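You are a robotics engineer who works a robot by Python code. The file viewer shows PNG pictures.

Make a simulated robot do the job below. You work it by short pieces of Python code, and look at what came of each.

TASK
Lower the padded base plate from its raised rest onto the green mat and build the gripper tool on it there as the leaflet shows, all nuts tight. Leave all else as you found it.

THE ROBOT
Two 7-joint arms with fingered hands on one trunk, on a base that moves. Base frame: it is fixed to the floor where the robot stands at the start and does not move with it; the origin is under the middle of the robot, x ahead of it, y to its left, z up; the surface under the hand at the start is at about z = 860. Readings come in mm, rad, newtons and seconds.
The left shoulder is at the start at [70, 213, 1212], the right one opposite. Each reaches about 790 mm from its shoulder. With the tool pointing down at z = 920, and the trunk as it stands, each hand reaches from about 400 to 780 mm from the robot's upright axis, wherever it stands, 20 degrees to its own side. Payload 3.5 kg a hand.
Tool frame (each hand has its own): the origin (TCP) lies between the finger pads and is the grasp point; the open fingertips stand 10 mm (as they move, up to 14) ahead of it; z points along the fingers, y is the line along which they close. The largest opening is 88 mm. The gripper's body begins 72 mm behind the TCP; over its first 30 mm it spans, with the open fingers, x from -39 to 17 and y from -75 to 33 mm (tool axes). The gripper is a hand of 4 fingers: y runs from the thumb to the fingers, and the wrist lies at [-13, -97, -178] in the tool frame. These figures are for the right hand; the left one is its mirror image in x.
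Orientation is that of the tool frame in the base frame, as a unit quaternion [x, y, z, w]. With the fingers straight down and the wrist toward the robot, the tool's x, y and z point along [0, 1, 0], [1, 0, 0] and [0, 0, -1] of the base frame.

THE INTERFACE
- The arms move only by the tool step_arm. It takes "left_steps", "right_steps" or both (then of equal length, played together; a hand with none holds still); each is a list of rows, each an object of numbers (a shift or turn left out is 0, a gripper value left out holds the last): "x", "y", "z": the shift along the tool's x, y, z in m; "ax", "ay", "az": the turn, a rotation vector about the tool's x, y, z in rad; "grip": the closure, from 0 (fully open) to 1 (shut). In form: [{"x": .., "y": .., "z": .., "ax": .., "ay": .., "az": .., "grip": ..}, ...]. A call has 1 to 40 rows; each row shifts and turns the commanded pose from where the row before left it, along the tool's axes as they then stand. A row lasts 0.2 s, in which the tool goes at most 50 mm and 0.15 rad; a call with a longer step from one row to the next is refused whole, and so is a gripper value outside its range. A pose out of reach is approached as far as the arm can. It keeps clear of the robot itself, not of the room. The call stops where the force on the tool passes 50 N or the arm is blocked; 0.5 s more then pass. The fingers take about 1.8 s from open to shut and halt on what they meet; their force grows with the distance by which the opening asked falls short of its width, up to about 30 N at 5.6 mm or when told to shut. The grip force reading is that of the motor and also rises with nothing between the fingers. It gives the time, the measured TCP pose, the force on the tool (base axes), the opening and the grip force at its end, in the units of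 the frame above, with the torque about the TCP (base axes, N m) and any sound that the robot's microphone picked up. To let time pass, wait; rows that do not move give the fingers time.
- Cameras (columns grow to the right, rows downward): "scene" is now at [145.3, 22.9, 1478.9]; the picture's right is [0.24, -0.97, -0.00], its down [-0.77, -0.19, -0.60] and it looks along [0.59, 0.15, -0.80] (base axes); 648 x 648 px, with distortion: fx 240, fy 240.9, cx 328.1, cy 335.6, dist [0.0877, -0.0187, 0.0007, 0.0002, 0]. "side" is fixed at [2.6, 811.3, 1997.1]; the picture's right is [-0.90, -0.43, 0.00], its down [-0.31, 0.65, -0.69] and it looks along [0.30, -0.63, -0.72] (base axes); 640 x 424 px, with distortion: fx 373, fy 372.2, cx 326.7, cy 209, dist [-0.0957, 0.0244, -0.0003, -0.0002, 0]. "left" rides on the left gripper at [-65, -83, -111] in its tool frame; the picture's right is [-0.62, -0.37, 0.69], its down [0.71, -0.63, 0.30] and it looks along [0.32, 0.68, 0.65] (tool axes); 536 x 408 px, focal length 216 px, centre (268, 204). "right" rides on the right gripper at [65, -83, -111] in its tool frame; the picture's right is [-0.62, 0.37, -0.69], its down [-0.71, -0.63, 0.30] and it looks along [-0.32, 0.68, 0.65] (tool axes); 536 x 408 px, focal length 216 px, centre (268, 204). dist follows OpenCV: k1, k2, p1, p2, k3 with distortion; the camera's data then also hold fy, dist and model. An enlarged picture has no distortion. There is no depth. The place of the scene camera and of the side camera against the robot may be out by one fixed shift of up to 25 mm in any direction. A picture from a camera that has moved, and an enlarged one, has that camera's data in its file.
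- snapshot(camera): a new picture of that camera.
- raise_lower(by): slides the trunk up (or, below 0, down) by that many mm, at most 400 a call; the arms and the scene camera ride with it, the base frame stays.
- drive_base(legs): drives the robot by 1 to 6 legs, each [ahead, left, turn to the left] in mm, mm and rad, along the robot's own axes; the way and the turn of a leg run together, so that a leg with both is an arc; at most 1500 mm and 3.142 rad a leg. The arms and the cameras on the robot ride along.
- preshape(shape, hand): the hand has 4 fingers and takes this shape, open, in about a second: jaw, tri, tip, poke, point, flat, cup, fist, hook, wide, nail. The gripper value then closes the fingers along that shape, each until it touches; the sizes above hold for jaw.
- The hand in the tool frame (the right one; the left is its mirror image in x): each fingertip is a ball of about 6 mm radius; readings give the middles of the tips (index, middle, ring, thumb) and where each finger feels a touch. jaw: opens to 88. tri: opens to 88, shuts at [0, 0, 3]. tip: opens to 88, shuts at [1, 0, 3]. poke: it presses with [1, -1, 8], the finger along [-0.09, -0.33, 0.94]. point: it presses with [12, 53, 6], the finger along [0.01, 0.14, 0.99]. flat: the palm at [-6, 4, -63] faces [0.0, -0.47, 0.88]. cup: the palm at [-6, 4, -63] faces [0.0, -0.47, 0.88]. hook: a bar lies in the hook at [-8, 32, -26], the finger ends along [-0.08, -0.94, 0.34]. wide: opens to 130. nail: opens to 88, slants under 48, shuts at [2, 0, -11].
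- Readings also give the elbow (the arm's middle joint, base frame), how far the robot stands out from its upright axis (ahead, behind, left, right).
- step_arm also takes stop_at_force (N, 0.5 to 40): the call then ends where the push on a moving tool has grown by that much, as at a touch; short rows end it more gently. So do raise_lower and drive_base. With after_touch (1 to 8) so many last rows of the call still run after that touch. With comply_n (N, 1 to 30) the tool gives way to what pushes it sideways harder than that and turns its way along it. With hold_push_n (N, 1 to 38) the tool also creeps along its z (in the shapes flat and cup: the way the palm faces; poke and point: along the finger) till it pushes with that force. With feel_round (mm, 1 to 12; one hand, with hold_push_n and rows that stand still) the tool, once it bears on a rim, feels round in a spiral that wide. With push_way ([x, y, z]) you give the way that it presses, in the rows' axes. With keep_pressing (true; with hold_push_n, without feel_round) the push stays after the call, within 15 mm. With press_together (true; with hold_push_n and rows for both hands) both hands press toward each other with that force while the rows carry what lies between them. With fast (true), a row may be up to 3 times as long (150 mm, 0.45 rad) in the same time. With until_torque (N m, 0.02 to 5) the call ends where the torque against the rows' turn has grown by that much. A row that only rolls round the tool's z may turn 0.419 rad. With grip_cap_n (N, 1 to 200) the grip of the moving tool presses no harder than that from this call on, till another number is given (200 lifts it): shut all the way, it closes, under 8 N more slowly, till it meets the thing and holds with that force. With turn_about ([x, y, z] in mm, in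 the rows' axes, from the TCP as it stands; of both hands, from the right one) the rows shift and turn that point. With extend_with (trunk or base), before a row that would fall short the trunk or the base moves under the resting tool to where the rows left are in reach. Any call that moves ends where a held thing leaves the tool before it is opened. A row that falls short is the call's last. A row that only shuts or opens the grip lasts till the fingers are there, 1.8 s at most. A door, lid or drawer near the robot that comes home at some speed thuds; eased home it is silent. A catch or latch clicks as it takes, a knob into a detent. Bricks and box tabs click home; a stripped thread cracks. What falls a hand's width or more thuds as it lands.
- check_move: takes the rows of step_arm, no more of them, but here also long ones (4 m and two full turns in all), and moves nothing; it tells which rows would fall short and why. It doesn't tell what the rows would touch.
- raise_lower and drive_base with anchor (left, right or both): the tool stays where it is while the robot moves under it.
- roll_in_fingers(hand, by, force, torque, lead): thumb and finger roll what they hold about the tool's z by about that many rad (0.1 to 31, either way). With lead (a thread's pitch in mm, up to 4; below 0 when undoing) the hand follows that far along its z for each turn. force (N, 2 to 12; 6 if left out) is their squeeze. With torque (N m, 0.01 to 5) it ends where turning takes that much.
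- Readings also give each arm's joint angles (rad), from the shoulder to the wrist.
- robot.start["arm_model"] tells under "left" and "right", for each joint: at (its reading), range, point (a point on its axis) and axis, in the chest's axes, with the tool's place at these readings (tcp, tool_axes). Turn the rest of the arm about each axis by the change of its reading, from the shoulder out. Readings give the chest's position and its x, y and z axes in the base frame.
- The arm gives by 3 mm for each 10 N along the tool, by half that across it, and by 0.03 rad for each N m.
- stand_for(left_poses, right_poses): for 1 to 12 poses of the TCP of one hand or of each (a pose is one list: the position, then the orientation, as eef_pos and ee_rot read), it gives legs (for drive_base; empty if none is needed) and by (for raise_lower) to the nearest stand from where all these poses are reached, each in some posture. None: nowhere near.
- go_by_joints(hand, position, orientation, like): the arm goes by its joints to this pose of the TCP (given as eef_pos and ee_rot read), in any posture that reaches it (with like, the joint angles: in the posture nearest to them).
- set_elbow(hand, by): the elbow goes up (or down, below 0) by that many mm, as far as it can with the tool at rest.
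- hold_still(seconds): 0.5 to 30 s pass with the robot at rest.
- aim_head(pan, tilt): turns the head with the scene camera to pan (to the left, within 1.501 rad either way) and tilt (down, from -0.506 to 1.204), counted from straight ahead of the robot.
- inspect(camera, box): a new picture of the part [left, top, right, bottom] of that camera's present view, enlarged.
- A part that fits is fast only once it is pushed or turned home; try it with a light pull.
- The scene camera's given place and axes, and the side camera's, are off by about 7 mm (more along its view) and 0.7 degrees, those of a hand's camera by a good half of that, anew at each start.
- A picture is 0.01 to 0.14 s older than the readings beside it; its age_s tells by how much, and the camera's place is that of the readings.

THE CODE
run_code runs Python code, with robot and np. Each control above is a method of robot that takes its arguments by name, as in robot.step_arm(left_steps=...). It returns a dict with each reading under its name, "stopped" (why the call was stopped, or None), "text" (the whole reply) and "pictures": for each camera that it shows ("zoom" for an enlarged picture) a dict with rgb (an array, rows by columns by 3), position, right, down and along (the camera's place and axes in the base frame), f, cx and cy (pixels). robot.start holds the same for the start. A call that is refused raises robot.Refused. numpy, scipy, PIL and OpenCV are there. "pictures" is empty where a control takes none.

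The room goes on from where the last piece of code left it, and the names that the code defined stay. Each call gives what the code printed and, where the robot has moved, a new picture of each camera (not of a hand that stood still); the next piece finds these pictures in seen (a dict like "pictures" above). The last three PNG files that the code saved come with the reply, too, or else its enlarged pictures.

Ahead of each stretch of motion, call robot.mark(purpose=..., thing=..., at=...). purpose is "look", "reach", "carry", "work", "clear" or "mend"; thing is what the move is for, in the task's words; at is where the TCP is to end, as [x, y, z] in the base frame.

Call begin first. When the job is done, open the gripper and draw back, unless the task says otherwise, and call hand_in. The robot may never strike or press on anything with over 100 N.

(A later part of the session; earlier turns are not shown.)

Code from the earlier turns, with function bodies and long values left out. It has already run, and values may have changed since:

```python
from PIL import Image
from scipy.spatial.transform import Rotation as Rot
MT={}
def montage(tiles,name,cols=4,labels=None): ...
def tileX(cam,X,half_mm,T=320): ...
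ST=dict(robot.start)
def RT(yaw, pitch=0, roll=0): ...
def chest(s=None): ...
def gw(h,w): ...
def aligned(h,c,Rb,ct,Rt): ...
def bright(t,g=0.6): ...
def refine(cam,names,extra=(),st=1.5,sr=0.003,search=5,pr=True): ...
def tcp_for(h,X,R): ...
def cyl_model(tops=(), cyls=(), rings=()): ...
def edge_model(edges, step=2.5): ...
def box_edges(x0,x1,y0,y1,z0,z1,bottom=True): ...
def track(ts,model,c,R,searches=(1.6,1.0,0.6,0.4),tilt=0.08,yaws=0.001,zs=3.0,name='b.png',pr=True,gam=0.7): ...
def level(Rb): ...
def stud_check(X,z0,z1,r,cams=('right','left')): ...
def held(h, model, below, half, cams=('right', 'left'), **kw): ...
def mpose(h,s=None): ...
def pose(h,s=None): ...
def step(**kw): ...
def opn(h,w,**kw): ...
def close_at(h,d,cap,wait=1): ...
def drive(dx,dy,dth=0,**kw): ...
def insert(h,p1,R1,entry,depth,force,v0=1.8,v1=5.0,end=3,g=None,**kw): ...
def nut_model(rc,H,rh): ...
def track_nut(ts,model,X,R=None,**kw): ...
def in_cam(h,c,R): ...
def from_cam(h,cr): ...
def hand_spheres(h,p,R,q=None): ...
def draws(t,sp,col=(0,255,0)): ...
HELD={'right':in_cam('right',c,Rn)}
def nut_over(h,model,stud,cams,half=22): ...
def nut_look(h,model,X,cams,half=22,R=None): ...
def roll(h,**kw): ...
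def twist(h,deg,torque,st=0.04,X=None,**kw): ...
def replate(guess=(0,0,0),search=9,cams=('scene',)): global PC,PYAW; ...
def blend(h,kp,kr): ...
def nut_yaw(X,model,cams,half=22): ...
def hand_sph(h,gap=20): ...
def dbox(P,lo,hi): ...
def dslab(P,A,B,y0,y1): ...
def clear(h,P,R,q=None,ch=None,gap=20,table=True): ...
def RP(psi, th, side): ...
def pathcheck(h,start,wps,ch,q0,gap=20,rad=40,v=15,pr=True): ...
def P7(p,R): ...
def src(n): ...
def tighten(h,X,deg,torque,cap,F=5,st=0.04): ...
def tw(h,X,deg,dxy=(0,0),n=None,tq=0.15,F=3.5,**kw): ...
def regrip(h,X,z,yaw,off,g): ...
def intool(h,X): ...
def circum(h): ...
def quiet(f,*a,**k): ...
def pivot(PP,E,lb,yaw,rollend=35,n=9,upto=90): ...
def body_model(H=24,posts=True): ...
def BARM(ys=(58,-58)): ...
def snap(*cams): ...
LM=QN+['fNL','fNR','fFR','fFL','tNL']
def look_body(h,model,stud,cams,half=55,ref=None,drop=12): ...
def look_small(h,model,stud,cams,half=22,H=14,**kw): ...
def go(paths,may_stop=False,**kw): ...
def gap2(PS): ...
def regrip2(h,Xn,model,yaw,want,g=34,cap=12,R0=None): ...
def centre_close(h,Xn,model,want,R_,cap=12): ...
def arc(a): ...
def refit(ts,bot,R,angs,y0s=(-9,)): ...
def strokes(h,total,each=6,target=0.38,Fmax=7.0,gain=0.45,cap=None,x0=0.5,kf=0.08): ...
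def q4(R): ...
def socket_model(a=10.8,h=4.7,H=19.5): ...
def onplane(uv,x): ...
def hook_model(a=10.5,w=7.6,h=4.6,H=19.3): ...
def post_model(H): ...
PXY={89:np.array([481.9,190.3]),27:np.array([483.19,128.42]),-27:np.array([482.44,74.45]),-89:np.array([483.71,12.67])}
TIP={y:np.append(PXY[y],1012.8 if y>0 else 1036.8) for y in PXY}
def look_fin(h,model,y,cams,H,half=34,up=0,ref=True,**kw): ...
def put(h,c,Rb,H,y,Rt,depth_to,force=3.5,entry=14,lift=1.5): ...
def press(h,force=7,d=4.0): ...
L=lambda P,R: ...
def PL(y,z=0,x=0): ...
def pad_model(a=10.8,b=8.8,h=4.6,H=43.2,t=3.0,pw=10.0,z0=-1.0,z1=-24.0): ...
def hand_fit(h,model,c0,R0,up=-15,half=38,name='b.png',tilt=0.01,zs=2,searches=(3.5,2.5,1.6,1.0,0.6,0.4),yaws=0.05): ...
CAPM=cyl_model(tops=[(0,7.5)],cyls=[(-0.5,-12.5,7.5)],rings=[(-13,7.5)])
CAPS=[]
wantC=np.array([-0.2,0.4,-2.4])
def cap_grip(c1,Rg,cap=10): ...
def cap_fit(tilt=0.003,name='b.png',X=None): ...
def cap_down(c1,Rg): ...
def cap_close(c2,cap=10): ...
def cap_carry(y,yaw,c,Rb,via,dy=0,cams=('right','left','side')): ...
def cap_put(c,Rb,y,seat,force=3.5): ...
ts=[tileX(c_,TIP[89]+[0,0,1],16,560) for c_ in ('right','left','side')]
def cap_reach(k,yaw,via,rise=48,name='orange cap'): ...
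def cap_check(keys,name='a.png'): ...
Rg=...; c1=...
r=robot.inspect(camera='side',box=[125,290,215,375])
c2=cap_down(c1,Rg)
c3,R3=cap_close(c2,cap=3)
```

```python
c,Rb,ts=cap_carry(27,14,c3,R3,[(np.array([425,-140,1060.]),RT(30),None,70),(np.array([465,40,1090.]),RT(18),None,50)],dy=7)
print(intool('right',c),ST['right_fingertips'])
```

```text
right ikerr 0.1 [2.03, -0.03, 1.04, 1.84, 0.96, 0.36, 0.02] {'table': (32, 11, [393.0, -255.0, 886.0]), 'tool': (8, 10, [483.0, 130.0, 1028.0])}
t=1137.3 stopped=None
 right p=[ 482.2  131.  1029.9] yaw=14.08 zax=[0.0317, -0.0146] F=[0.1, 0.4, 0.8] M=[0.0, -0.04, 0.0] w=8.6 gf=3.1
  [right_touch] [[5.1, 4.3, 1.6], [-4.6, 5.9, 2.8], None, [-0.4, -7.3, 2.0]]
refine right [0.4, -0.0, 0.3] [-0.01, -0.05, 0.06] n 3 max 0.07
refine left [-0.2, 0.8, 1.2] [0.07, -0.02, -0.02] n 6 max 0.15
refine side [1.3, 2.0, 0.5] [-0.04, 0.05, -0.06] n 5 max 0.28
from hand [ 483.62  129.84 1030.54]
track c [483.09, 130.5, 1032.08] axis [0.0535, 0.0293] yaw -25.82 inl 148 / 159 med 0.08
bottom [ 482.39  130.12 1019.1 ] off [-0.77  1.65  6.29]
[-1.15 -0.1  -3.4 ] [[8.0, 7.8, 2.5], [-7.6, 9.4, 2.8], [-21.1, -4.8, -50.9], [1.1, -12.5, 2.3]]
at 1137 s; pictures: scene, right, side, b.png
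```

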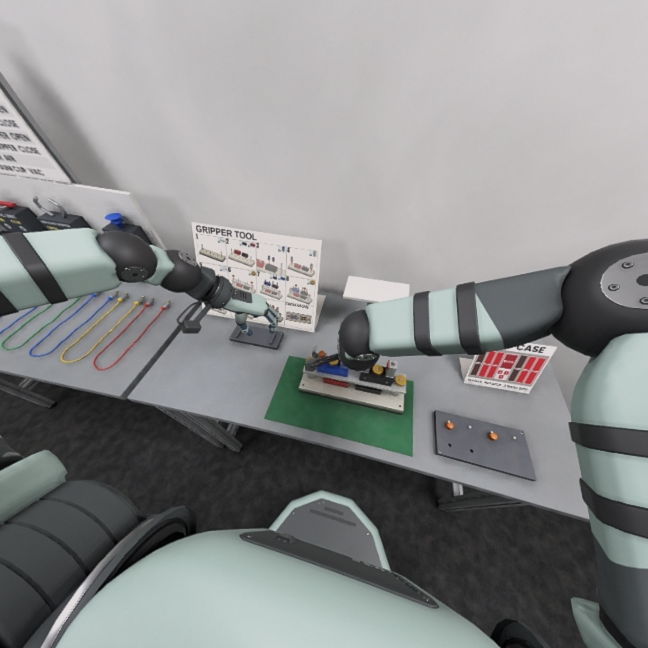

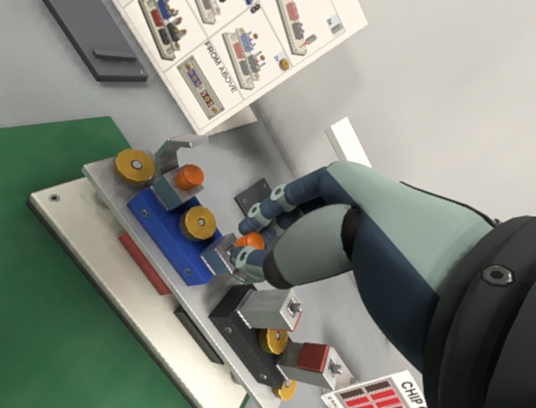

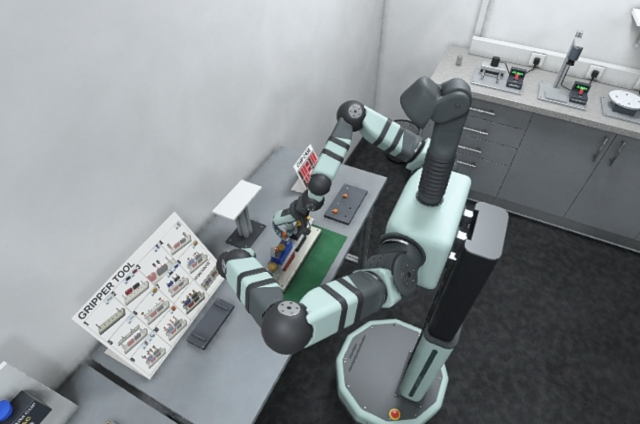

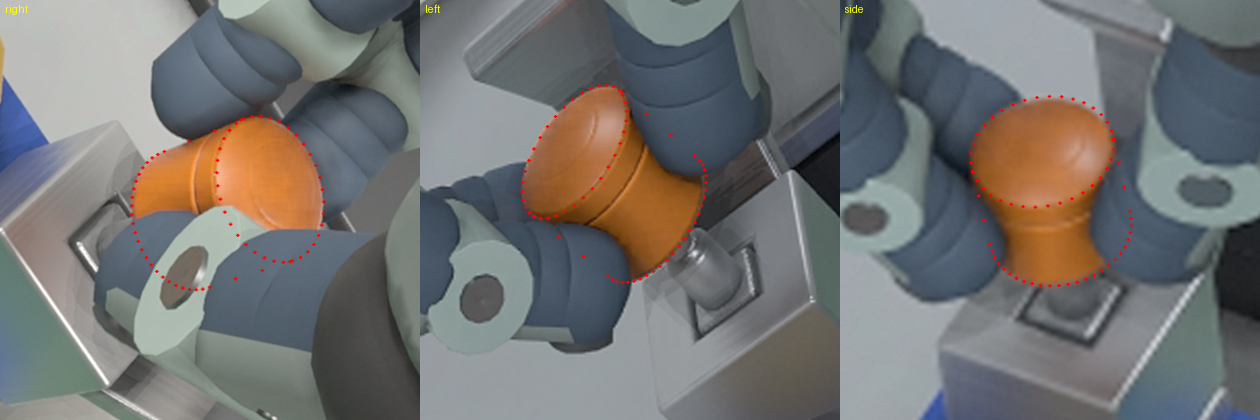

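```python
def cap_align(c,Rb,y,cams=('right','left','side')):
    bot=c-13.5*Rb[:,2]; Rt=Rot.from_rotvec(np.cross(Rb[:,2],[0,0,1.])*0.7).as_matrix()@Rb
    p1,R1=aligned('right',bot,Rb,TIP[y]+[0,0,1.5],Rt); print('shift',(p1-pose('right')[0]).round(2))
    go({'right':[(p1,R1,None)]},n=3,stop_at_force=3)
    return look_fin('right',CAPM,y,cams,13.5,half=22,up=-9,tilt=0.06,yaws=0.001)
def cap_lower(c,Rb,y,force=3.0):
    seat=TIP[y][2]-8.2; bot=c-13.5*Rb[:,2]; e=np.append(PXY[y]-bot[:2],0); assert np.linalg.norm(e)<1.6,e
    p,R=pose('right'); p1=p+e*(np.linalg.norm(e)>0.35)
    r=insert('right',p1-[0,0,0.4],R,entry=20,depth=bot[2]-seat+1.0,force=force,v0=1.3,v1=1.3,end=3); print('heard',r.get('heard'))
    return look_fin('right',CAPM,y,('right','left','side'),13.5,half=22,up=-9,tilt=0.06,yaws=0.001)
c,Rb,ts=cap_align(c,Rb,27)
c,Rb,ts=cap_lower(c,Rb,27)
print(intool('right',c),ST['right_fingertips'])
```

```text
shift [ 0.4  -1.85 -4.29]
t=1138.4 stopped=None
 right p=[ 483.5  129.2 1025.8] yaw=13.92 zax=[0.0596, 0.0016] F=[0.1, 0.5, 0.0] M=[0.0, 0.0, -0.04] w=8.8 gf=2.8
  [right_touch] [[3.0, 4.2, 2.3], [-4.8, 5.9, 3.0], None, [-0.7, -6.7, 2.1]]
refine right [-0.3, -0.5, -0.3] [-0.04, 0.02, 0.03] n 3 max 0.04
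refine left [-0.3, 0.7, 1.3] [0.08, -0.02, -0.02] n 6 max 0.16
refine side [1.3, 2.1, 0.5] [-0.04, 0.04, -0.06] n 5 max 0.3
from hand [ 483.97  128.27 1028.11]
track c [484.0, 127.42, 1027.82] axis [-0.0125, -0.053] yaw -25.69 inl 148 / 156 med 0.08
bottom [ 484.17  128.13 1014.34] off [ 1.01 -0.34  1.53]
t=1141.1 stopped=None
 right p=[ 482.9  130.2 1013.7] yaw=13.92 zax=[0.0596, 0.0016] F=[-0.3, 0.5, 2.8] M=[0.01, 0.03, 0.03] w=8.7 gf=2.7
  [right_touch] [None, [-3.5, 7.6, 7.3], None, [0.8, -9.3, 7.7]]
went down 11.2 of 10.7
heard None
refine right [0.1, -0.6, -0.2] [-0.04, 0.03, -0.06] n 3 max 0.02
refine left [-0.3, 0.7, 1.3] [0.08, -0.02, -0.02] n 6 max 0.16
refine side [1.0, 1.8, 0.4] [-0.04, 0.04, -0.05] n 5 max 0.31
from hand [ 483.04  127.45 1017.18]
track c [484.05, 127.88, 1018.22] axis [0.0941, -0.0214] yaw -25.95 inl 122 / 133 med 0.13
bottom [ 482.78  128.17 1004.78] off [-0.37 -0.3  -8.02]
[-1.8   0.87 -4.09] [[6.8, 6.0, 2.6], [-7.0, 9.1, 3.6], [-21.1, -4.8, -50.9], [0.0, -8.6, 2.0]]
at 1141 s; pictures: scene, right, side, b.png
```

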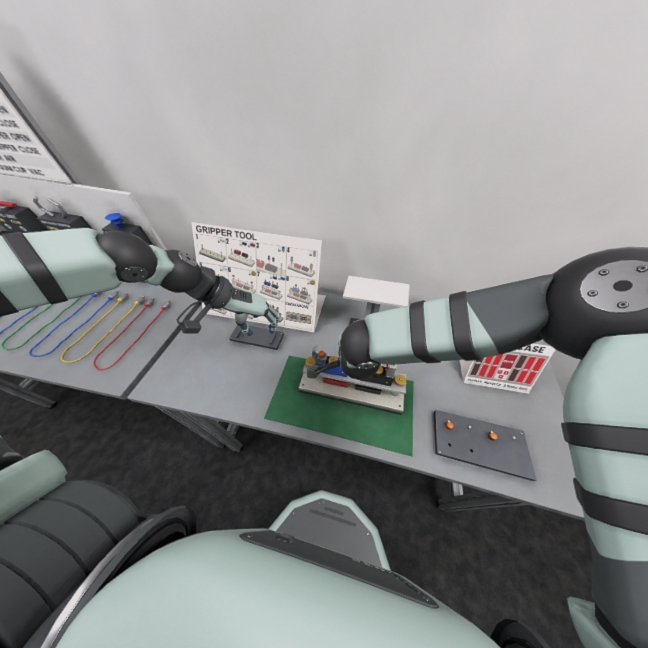

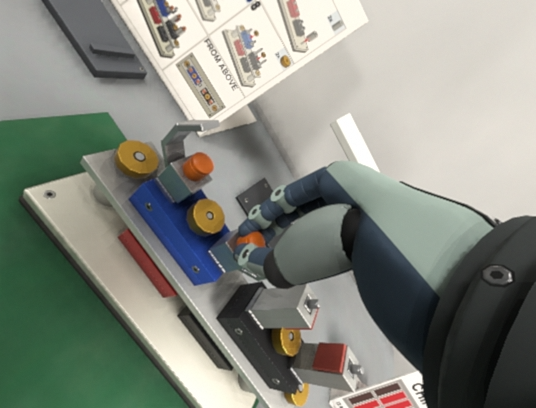

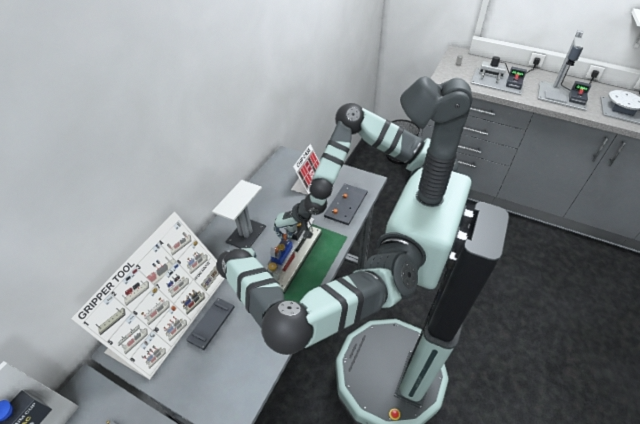

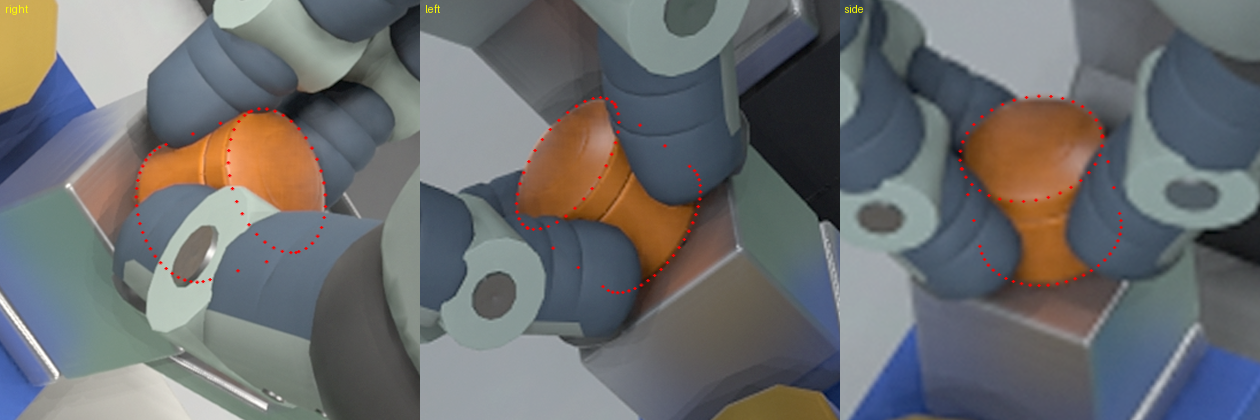

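```python
def cap_reach(k,yaw,via,rise=48,dy=0,name='orange cap'):
    p,R=pose('right'); Rg=RT(yaw); Pg=CAPS[k]-Rg@wantC
    wr=[(p+[0,dy,rise],R,None,14)]+via+[(Pg+[3,12,70],Rg,gw('right',28),30),(Pg+[0,0,16],Rg,gw('right',28))]
    pathcheck('right',(p,R),wr+[(Pg,Rg)],chest(),ST['right_joint angles'],gap=20)
    robot.mark(purpose='reach',thing=name,at=Pg.tolist())
    go({'right':wr},v=32,w=0.1)
    snap('right'); c1,_=hand_fit('right',CAPM,CAPS[k],np.eye(3),up=-6,half=24,tilt=0.003,zs=1.5,yaws=0.001)
    return c1,Rg
def cap_release(y):
    robot.mark(purpose='clear',thing='orange cap',at=(pose('right')[0]+[0,0,45]).tolist())
    r=opn('right',28); print(ST['right_ft_force'],ST['right_grip_width'],r.get('heard'))
    snap('right','left','side')
    for c_ in ('right','left','side'): refine(c_,LM,st=3 if c_=='side' else 1.5,pr=False)
    top=np.append(PXY[y],TIP[y][2]-8.2+13); ts=[tileX(c_,top-[0,0,5],18,420) for c_ in ('right','left','side')]
    c,Rb=track(ts,CAPM,top,np.eye(3),searches=(2.0,1.6,1.0,0.6,0.4),tilt=0.04,zs=2,name='c.png'); print('off',(c-top).round(2))
    return np.abs(c-top).max()<1.3
assert cap_release(27)
c1,Rg=cap_reach(1,84,[(np.array([465,30,1088.]),RT(32),None,50),(np.array([440,-140,1050.]),RT(62),None,70)],rise=56,dy=2,name='third orange cap')
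cap_check([27])
```

```text
[0.5, -0.3, 0.9] 28.2 None
track c [483.51, 128.13, 1017.9] axis [0.0147, -0.0178] yaw 0.01 inl 192 / 204 med 0.09
off [ 0.35 -0.35  0.29]
right ikerr 0.1 [1.78, 1.07, 0.58, 1.47, 0.36, -0.7, -2.43] {'tool': (7, 10, [482.0, 129.0, 1017.0]), 'table': (29, 11, [427.0, -264.0, 884.0])}
t=1147.6 stopped=None
 right p=[ 426.9 -263.7  899.4] yaw=84.15 zax=[-0.0019, 0.0021] F=[0.1, 0.1, 0.3] M=[-0.01, 0.02, 0.01] w=28.6 gf=0.1
track c [427.01, -260.86, 886.05] axis [-0.0009, 0.0001] yaw 0.00 inl 68 / 68 med 0.05
right in tool [ 0.87 -0.09 11.61]
refine scene [0.3, -0.0, -0.2] [0.01, 0.01, 0.01] n 7 max 0.15
refine side [1.2, 1.9, 0.5] [-0.04, 0.04, -0.06] n 5 max 0.28
refine left [-0.1, -0.0, 0.7] [0.13, 0.04, -0.06] n 6 max 0.22
track c [483.27, 128.32, 1018.04] axis [-0.0073, -0.0127] yaw -0.00 inl 194 / 202 med 0.10
27 off [ 0.12 -0.15  0.44]
at 1148 s; pictures: scene, right, side, c.png, b.png, a.png
```

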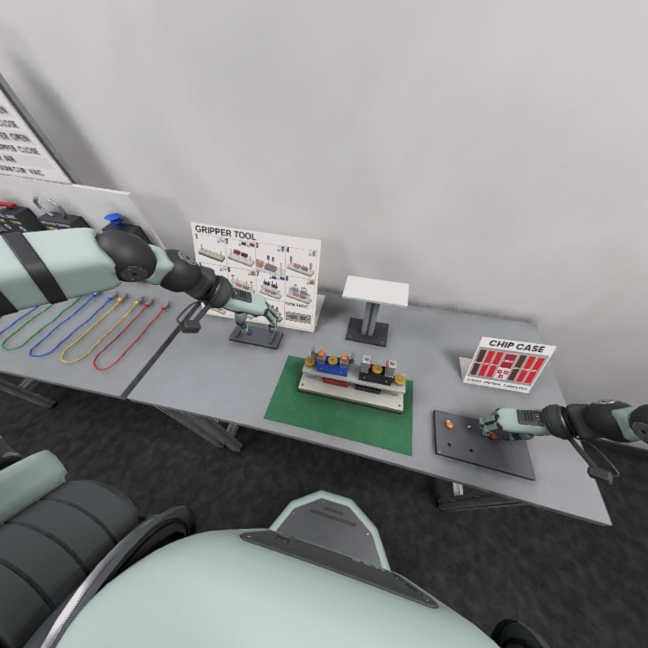

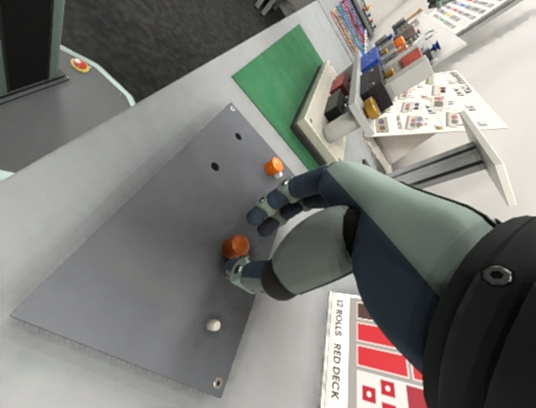

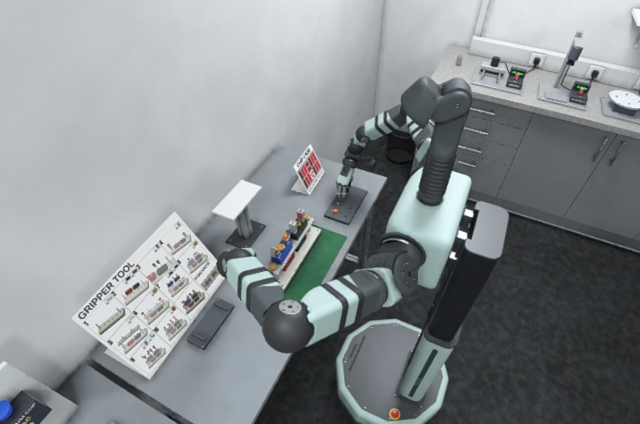

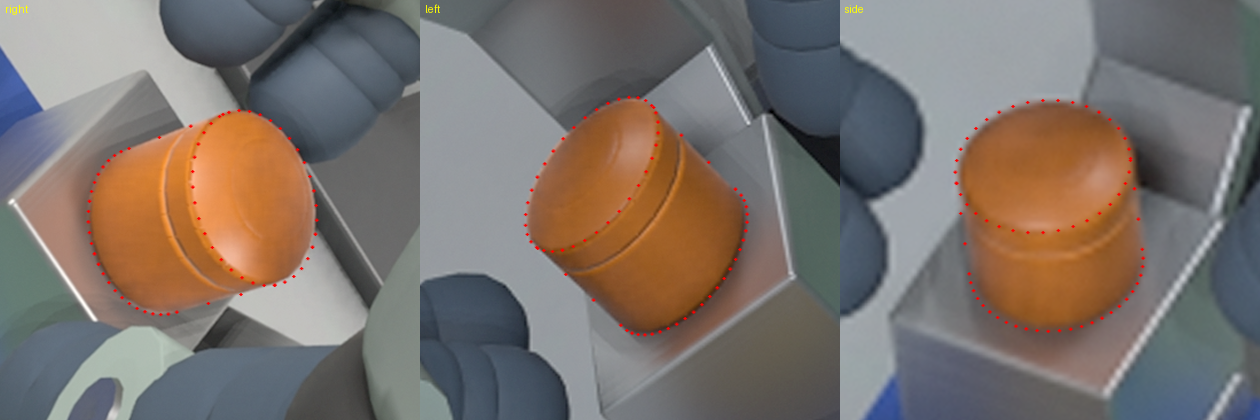

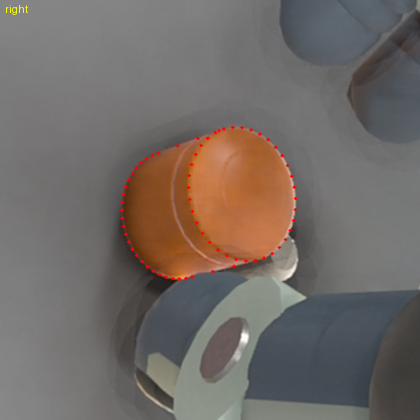

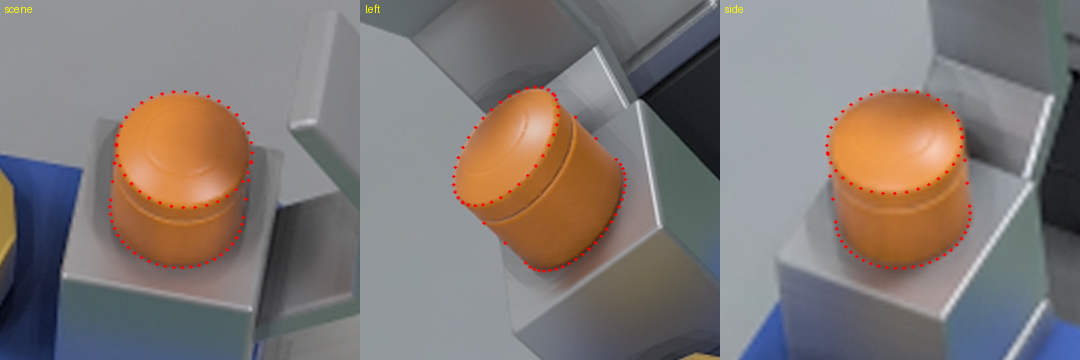

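```python
ts=[]
for c_ in ('scene','left','side'):
    for X in (np.append(PXY[89],1011.5),np.append(PXY[27],1011.5),CAPS[0]-[0,0,6.5]): ts.append(bright(tileX(c_,X,13,440),0.9))
montage(ts,'a.png',cols=3)
```

```text
at 1148 s; pictures: a.png
```

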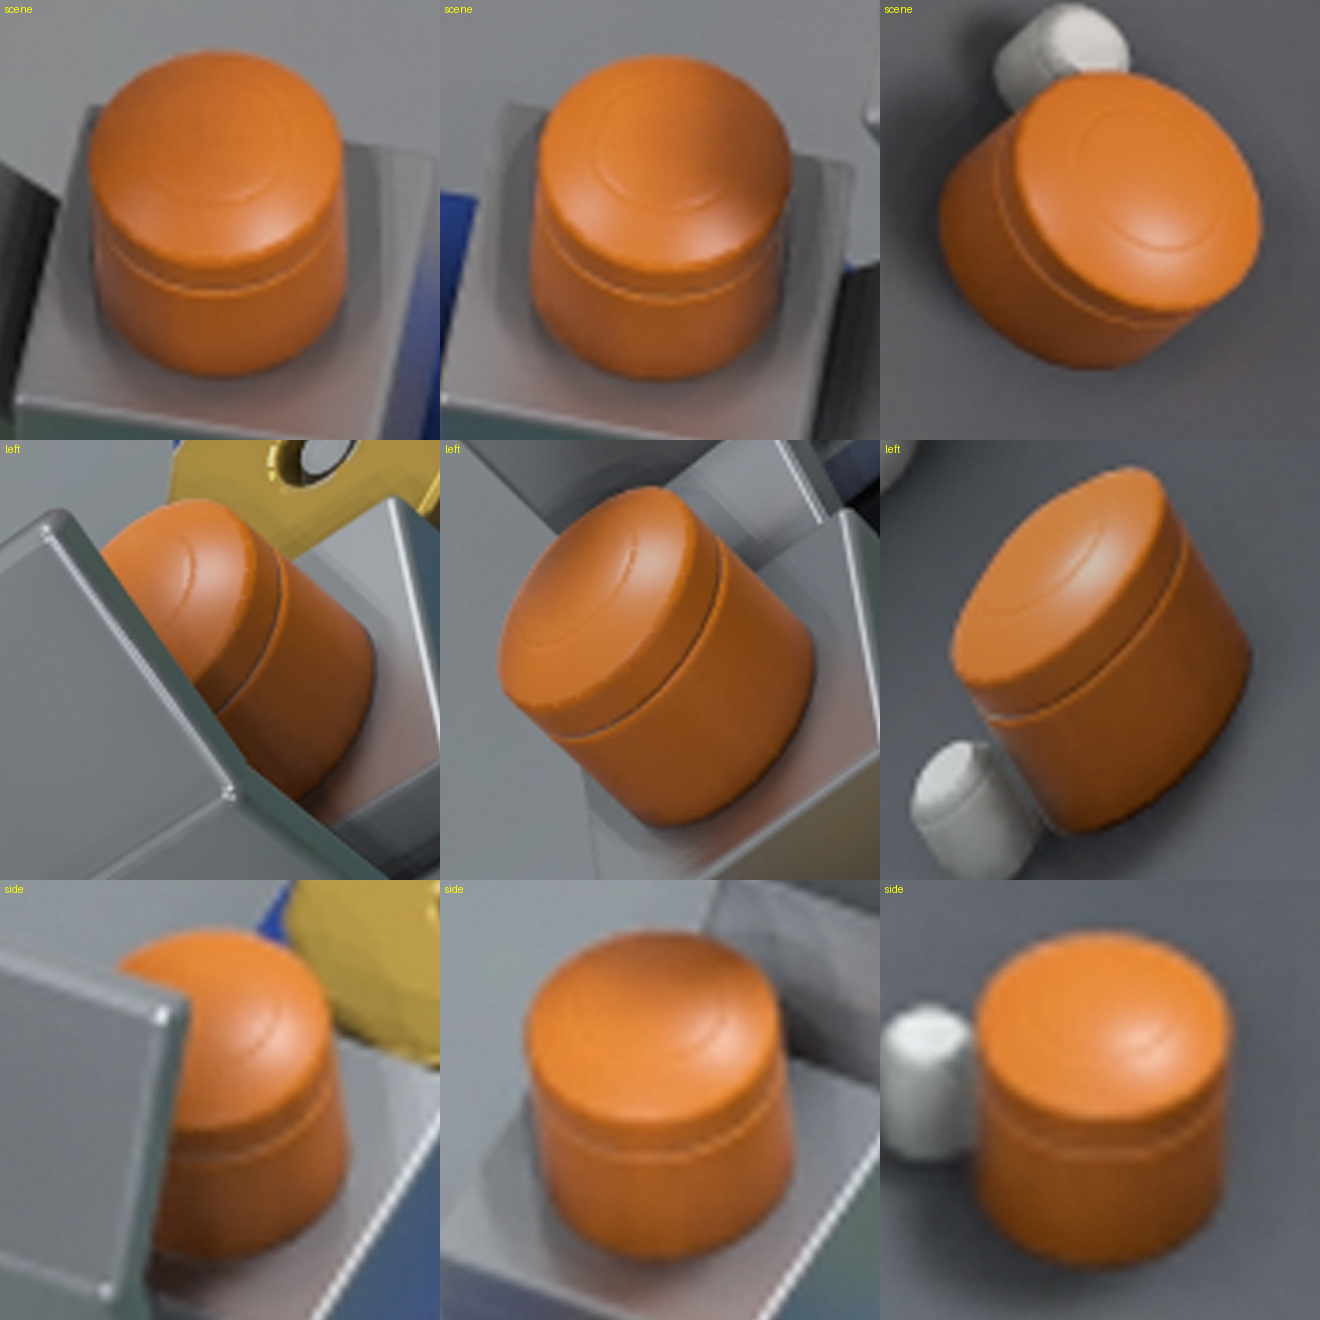

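```python
c2=cap_down(c1,Rg)
c3,R3=cap_close(c2,cap=3)
```

```text
shift [ -1.14  -0.35 -14.01]
t=1149.0 stopped=None
 right p=[ 427.1 -264.9  885.4] yaw=84.15 zax=[-0.0018, 0.0041] F=[0.4, -0.2, 0.3] M=[0.01, 0.02, 0.03] w=28.6 gf=0.2
track c [427.06, -260.22, 886.88] axis [-0.0004, 0.0005] yaw 0.00 inl 66 / 67 med 0.05
right in tool [-0.36  0.71 -2.45]
t=1150.7 stopped=None
 right p=[ 427.1 -264.9  885.6] yaw=84.15 zax=[-0.0018, 0.0041] F=[-0.2, 0.2, 0.7] M=[-0.03, -0.01, 0.0] w=8.1 gf=3.1
  [right_mean force] [-0.02, 0.06, 0.03]
  [right_touch] [[3.5, 3.0, 3.4], None, None, [-1.0, -10.1, 0.7]]
[[7.6, 7.1, 5.5], [-7.9, 10.2, 4.2], [-20.5, -6.1, -46.8], [0.3, -15.4, 2.2]]
track c [426.79, -262.54, 886.44] axis [0.006, 0.0373] yaw -0.01 inl 48 / 51 med 0.06
right in tool [-0.33 -1.62 -1.92]
at 1151 s; pictures: scene, right, side, b.png, c.png
```

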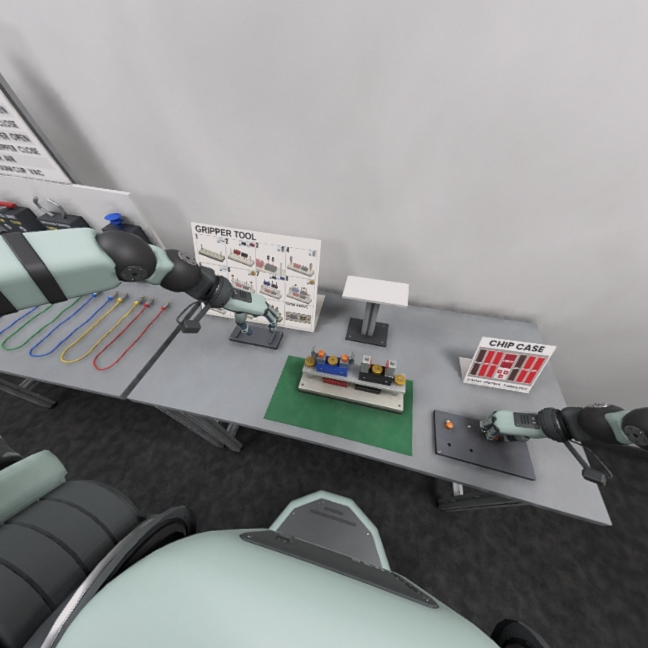

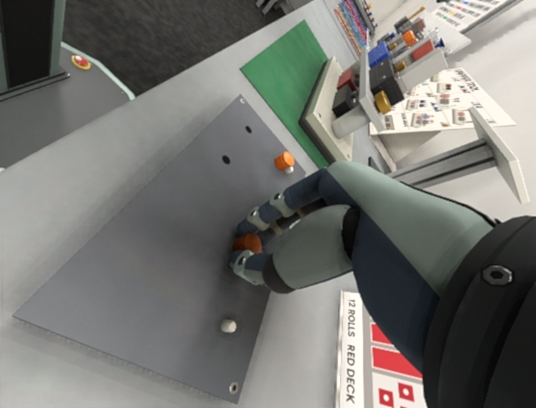

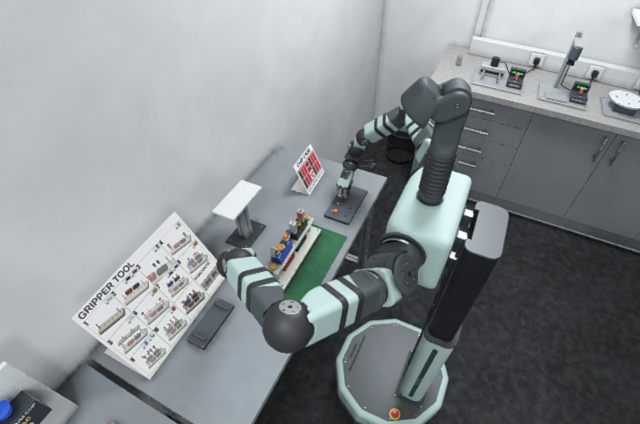

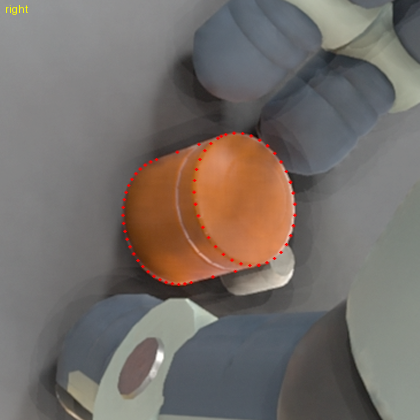

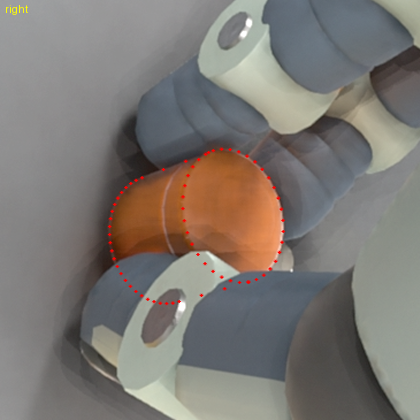

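```python
def cap_lift():
    p,R=pose('right'); robot.mark(purpose='carry',thing='orange cap',at=(p+[0,0,15]).tolist())
    go({'right':[(p+[0,0,15],R,None)]},n=3)
    snap('right'); c,Rb=cap_fit(tilt=0.05,name='c.png'); HELD['right']=in_cam('right',c,Rb); print(ST['right_fingertips'])
    assert abs(intool('right',c)[2]+2.5)<2.5
    return c,Rb
c3,R3=cap_lift()
assert sum(t is not None for t in ST['right_touch'])>=3
c,Rb,ts=cap_carry(-27,50,c3,R3,[(np.array([450,-130,1065.]),RT(68),None,70)],dy=-6,cams=('right','left','scene','side'))
print(intool('right',c),ST['right_fingertips'])
```

```text
t=1151.6 stopped=None
 right p=[ 425.8 -264.2  899.8] yaw=84.15 zax=[-0.0019, 0.0021] F=[-0.8, 0.1, 0.3] M=[-0.02, -0.01, 0.02] w=7.3 gf=3.4
  [right_touch] [[4.7, 3.1, 2.5], [-4.4, 4.4, 3.0], None, [-0.4, -8.3, 2.0]]
track c [427.44, -261.67, 901.92] axis [0.0256, 0.0505] yaw -0.04 inl 45 / 46 med 0.04
right in tool [-1.13 -0.2  -1.9 ]
[[7.6, 5.6, 4.1], [-8.5, 8.4, 3.2], [-21.4, -4.5, -51.3], [-0.3, -12.8, 2.2]]
right ikerr 0.1 [2.04, 0.45, 0.99, 1.98, 0.53, 0.16, -0.96] {'tool': (8, 14, [482.0, 76.0, 1053.0])}
t=1155.7 stopped=None
 right p=[ 481.2   76.2 1052. ] yaw=49.88 zax=[0.0366, 0.0186] F=[0.4, -0.3, 0.1] M=[-0.01, 0.04, -0.02] w=6.5 gf=3.5
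  [right_touch] [[5.4, 2.6, 2.8], [-3.7, 4.8, 3.1], None, [0.2, -8.4, 2.3]]
refine right [-1.0, -0.9, 0.3] [-0.09, 0.0, 0.04] n 2 max 0.02
refine left [-0.1, 0.5, -0.1] [0.05, 0.06, 0.01] n 6 max 0.18
refine scene [0.1, -0.4, -0.3] [0.03, -0.0, 0.03] n 5 max 0.05
refine side [1.2, 1.7, 0.6] [-0.02, 0.04, -0.06] n 5 max 0.29
from hand [ 482.74   77.15 1054.73]
track c [481.39, 76.8, 1056.18] axis [-0.0223, -0.0078] yaw -34.12 inl 194 / 209 med 0.11
bottom [ 481.68   76.9  1043.19] off [-0.65  2.42  6.22]
[-0.33 -1.27 -3.42] [[7.6, 5.6, 4.1], [-8.5, 8.4, 3.2], [-21.4, -4.5, -51.3], [0.7, -12.3, 2.6]]
at 1156 s; pictures: scene, right, side, c.png, b.png
```

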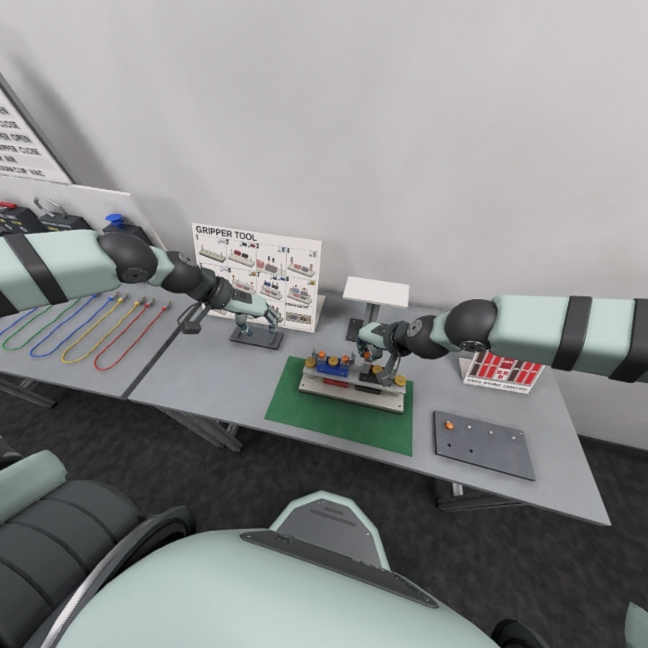

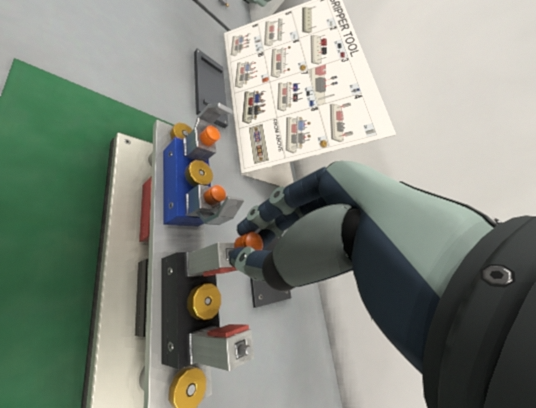

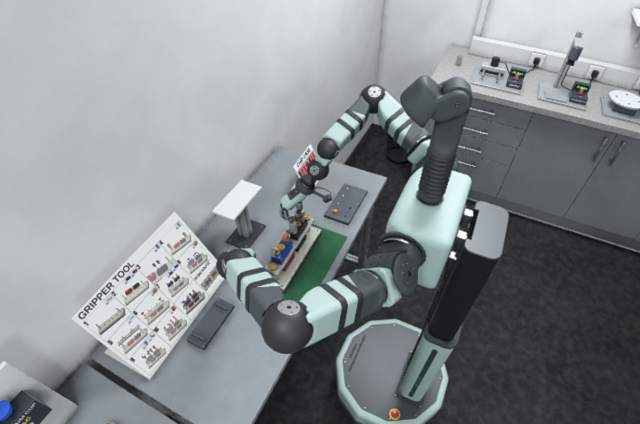

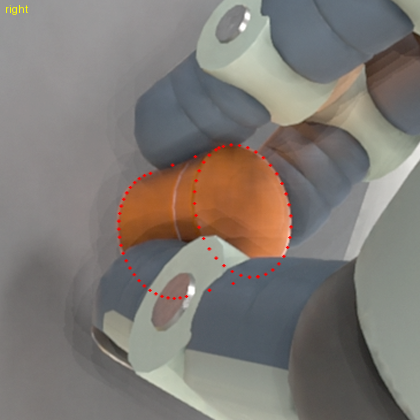

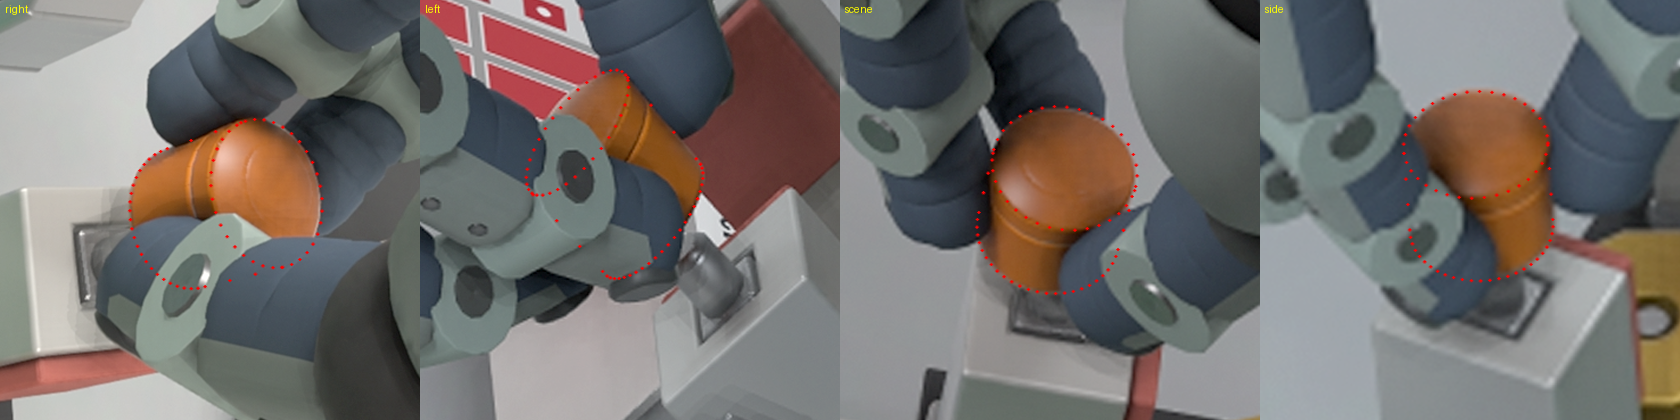

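```python
c,Rb,ts=cap_align(c,Rb,-27,cams=('right','left','scene','side'))
c,Rb,ts=cap_lower(c,Rb,-27)
print(intool('right',c),ST['right_fingertips'])
```

```text
shift [ 0.79 -2.37 -4.21]
t=1157.4 stopped=None
 right p=[ 481.9   72.7 1046.8] yaw=49.77 zax=[0.0238, 0.0126] F=[-0.7, 0.5, 0.2] M=[0.02, 0.02, 0.0] w=6.5 gf=3.0
  [right_touch] [[4.8, 3.3, 2.7], [-3.9, 5.4, 2.9], None, [0.4, -7.9, 2.1]]
refine right [-0.5, -1.8, -0.1] [-0.12, 0.02, -0.08] n 2 max 0.01
refine left [0.0, 0.5, -0.1] [0.05, 0.08, 0.02] n 6 max 0.19
refine scene [0.3, -0.2, -0.3] [0.02, 0.01, 0.02] n 5 max 0.05
refine side [1.0, 2.1, 0.7] [-0.04, 0.04, -0.05] n 5 max 0.3
from hand [ 482.24   72.26 1051.88]
track c [482.32, 72.69, 1051.65] axis [0.0005, 0.0327] yaw -34.05 inl 169 / 198 med 0.13
bottom [ 482.32   72.25 1038.16] off [-0.01 -2.23  1.19]
Traceback (most recent call last):
  File "code254", line 2, in <module>
    c,Rb,ts=cap_lower(c,Rb,-27)
            ~~~~~~~~~^^^^^^^^^^
  File "code249", line 7, in cap_lower
    seat=TIP[y][2]-8.2; bot=c-13.5*Rb[:,2]; e=np.append(PXY[y]-bot[:2],0); assert np.linalg.norm(e)<1.6,e
                                                                                  ^^^^^^^^^^^^^^^^^^^^^
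AssertionError: [0.01 2.23 0.  ]
at 1157 s; pictures: scene, right, side, b.png
```

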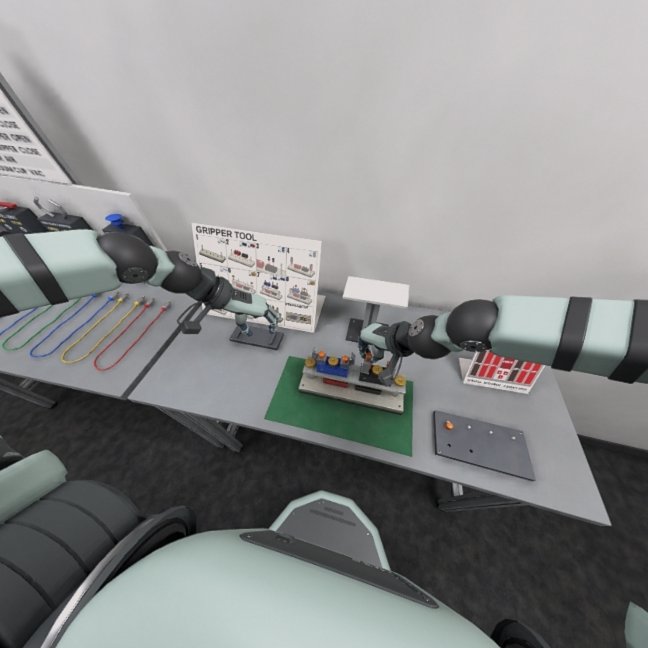

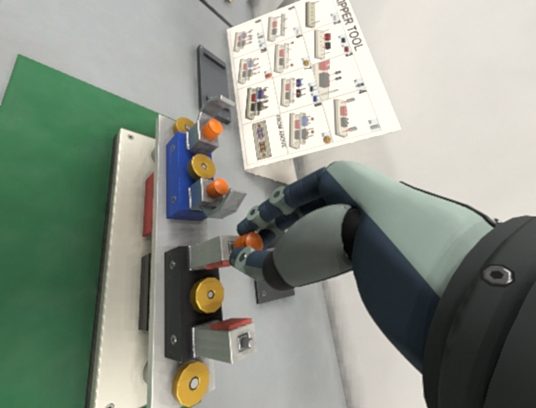

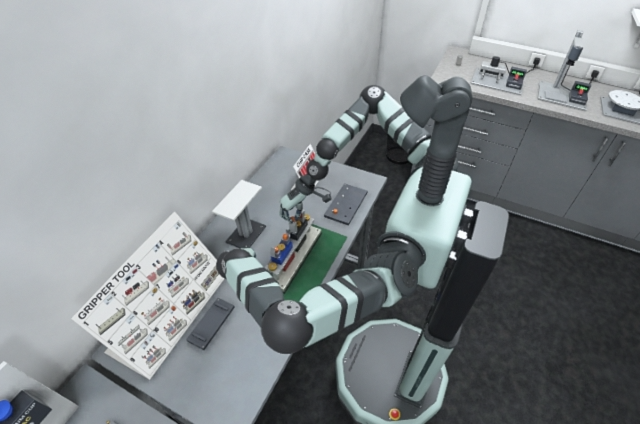

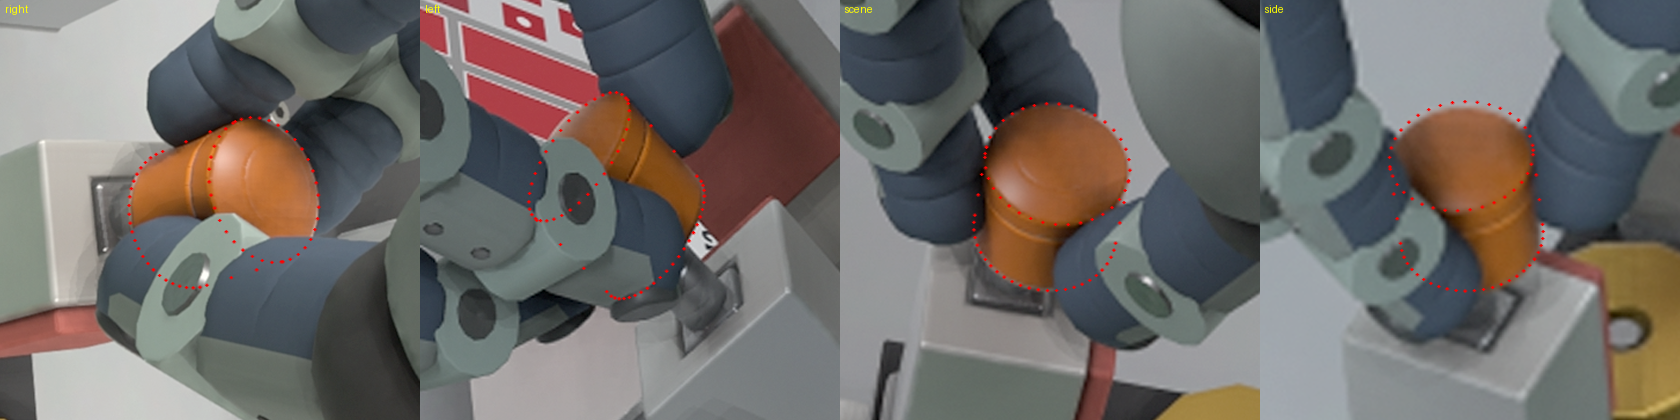

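```python
p,R=pose('right'); print(p,mpose('right')[0])
go({'right':[(p+[0,1.5,0.2],R,None)]},n=2,stop_at_force=3)
c,Rb,ts=look_fin('right',CAPM,-27,('right','left','scene','side'),13.5,half=22,up=-9,tilt=0.04,yaws=0.001)
if np.linalg.norm((c-13.5*Rb[:,2])[:2]-PXY[-27])<1.3:
    c,Rb,ts=cap_lower(c,Rb,-27)
    print(intool('right',c),ST['right_fingertips'])
```

```text
[ 482.11   73.09 1047.44] [ 481.9   72.7 1046.8]
t=1158.1 stopped=None
 right p=[ 482.8   73.9 1048.4] yaw=49.77 zax=[0.0238, 0.0126] F=[0.1, 0.9, 0.0] M=[0.05, 0.0, 0.03] w=6.5 gf=2.9
  [right_touch] [[4.7, 2.9, 2.2], [-4.4, 4.3, 3.5], None, [-0.4, -7.3, 2.2]]
refine right [0.2, -1.0, 0.4] [-0.07, -0.04, -0.05] n 2 max 0.01
refine left [0.1, 0.5, -0.0] [0.05, 0.08, 0.02] n 6 max 0.16
refine scene [-0.0, -0.2, -0.6] [0.02, -0.02, 0.02] n 5 max 0.07
refine side [0.9, 1.8, 0.3] [-0.04, 0.03, -0.04] n 5 max 0.31
from hand [ 482.63   74.07 1051.15]
track c [482.61, 73.82, 1051.25] axis [0.0091, 0.0085] yaw -34.08 inl 185 / 202 med 0.12
bottom [ 482.49   73.7  1037.75] off [ 0.16 -0.77  0.78]
t=1160.6 stopped=None
 right p=[ 483.3   75.  1038.9] yaw=49.77 zax=[0.0238, 0.0126] F=[0.2, -1.0, 2.4] M=[-0.02, 0.02, -0.02] w=4.7 gf=3.5
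  [right_touch] [[6.7, 1.9, 1.9], [-5.3, 3.9, 7.2], None, [2.2, -10.3, 5.4]]
went down 8.7 of 10.0
heard None
refine right [-0.3, -1.5, 0.8] [-0.09, -0.07, 0.0] n 3 max 0.07
refine left [-0.1, 0.6, -0.1] [0.05, 0.07, 0.02] n 6 max 0.21
refine side [1.3, 2.1, 0.1] [-0.05, 0.04, -0.06] n 5 max 0.27
from hand [ 482.71   75.03 1041.62]
track c [483.52, 75.4, 1040.99] axis [-0.0912, 0.0282] yaw -34.12 inl 87 / 112 med 0.17
bottom [ 484.76   75.02 1027.55] off [ 2.43  0.54 -9.42]
[-0.66 -0.32 -2.63] [[8.0, 2.0, 2.9], [-8.3, 6.3, 3.2], [-21.4, -4.5, -51.3], [0.7, -9.4, 2.9]]
at 1161 s; pictures: scene, right, side, b.png
```

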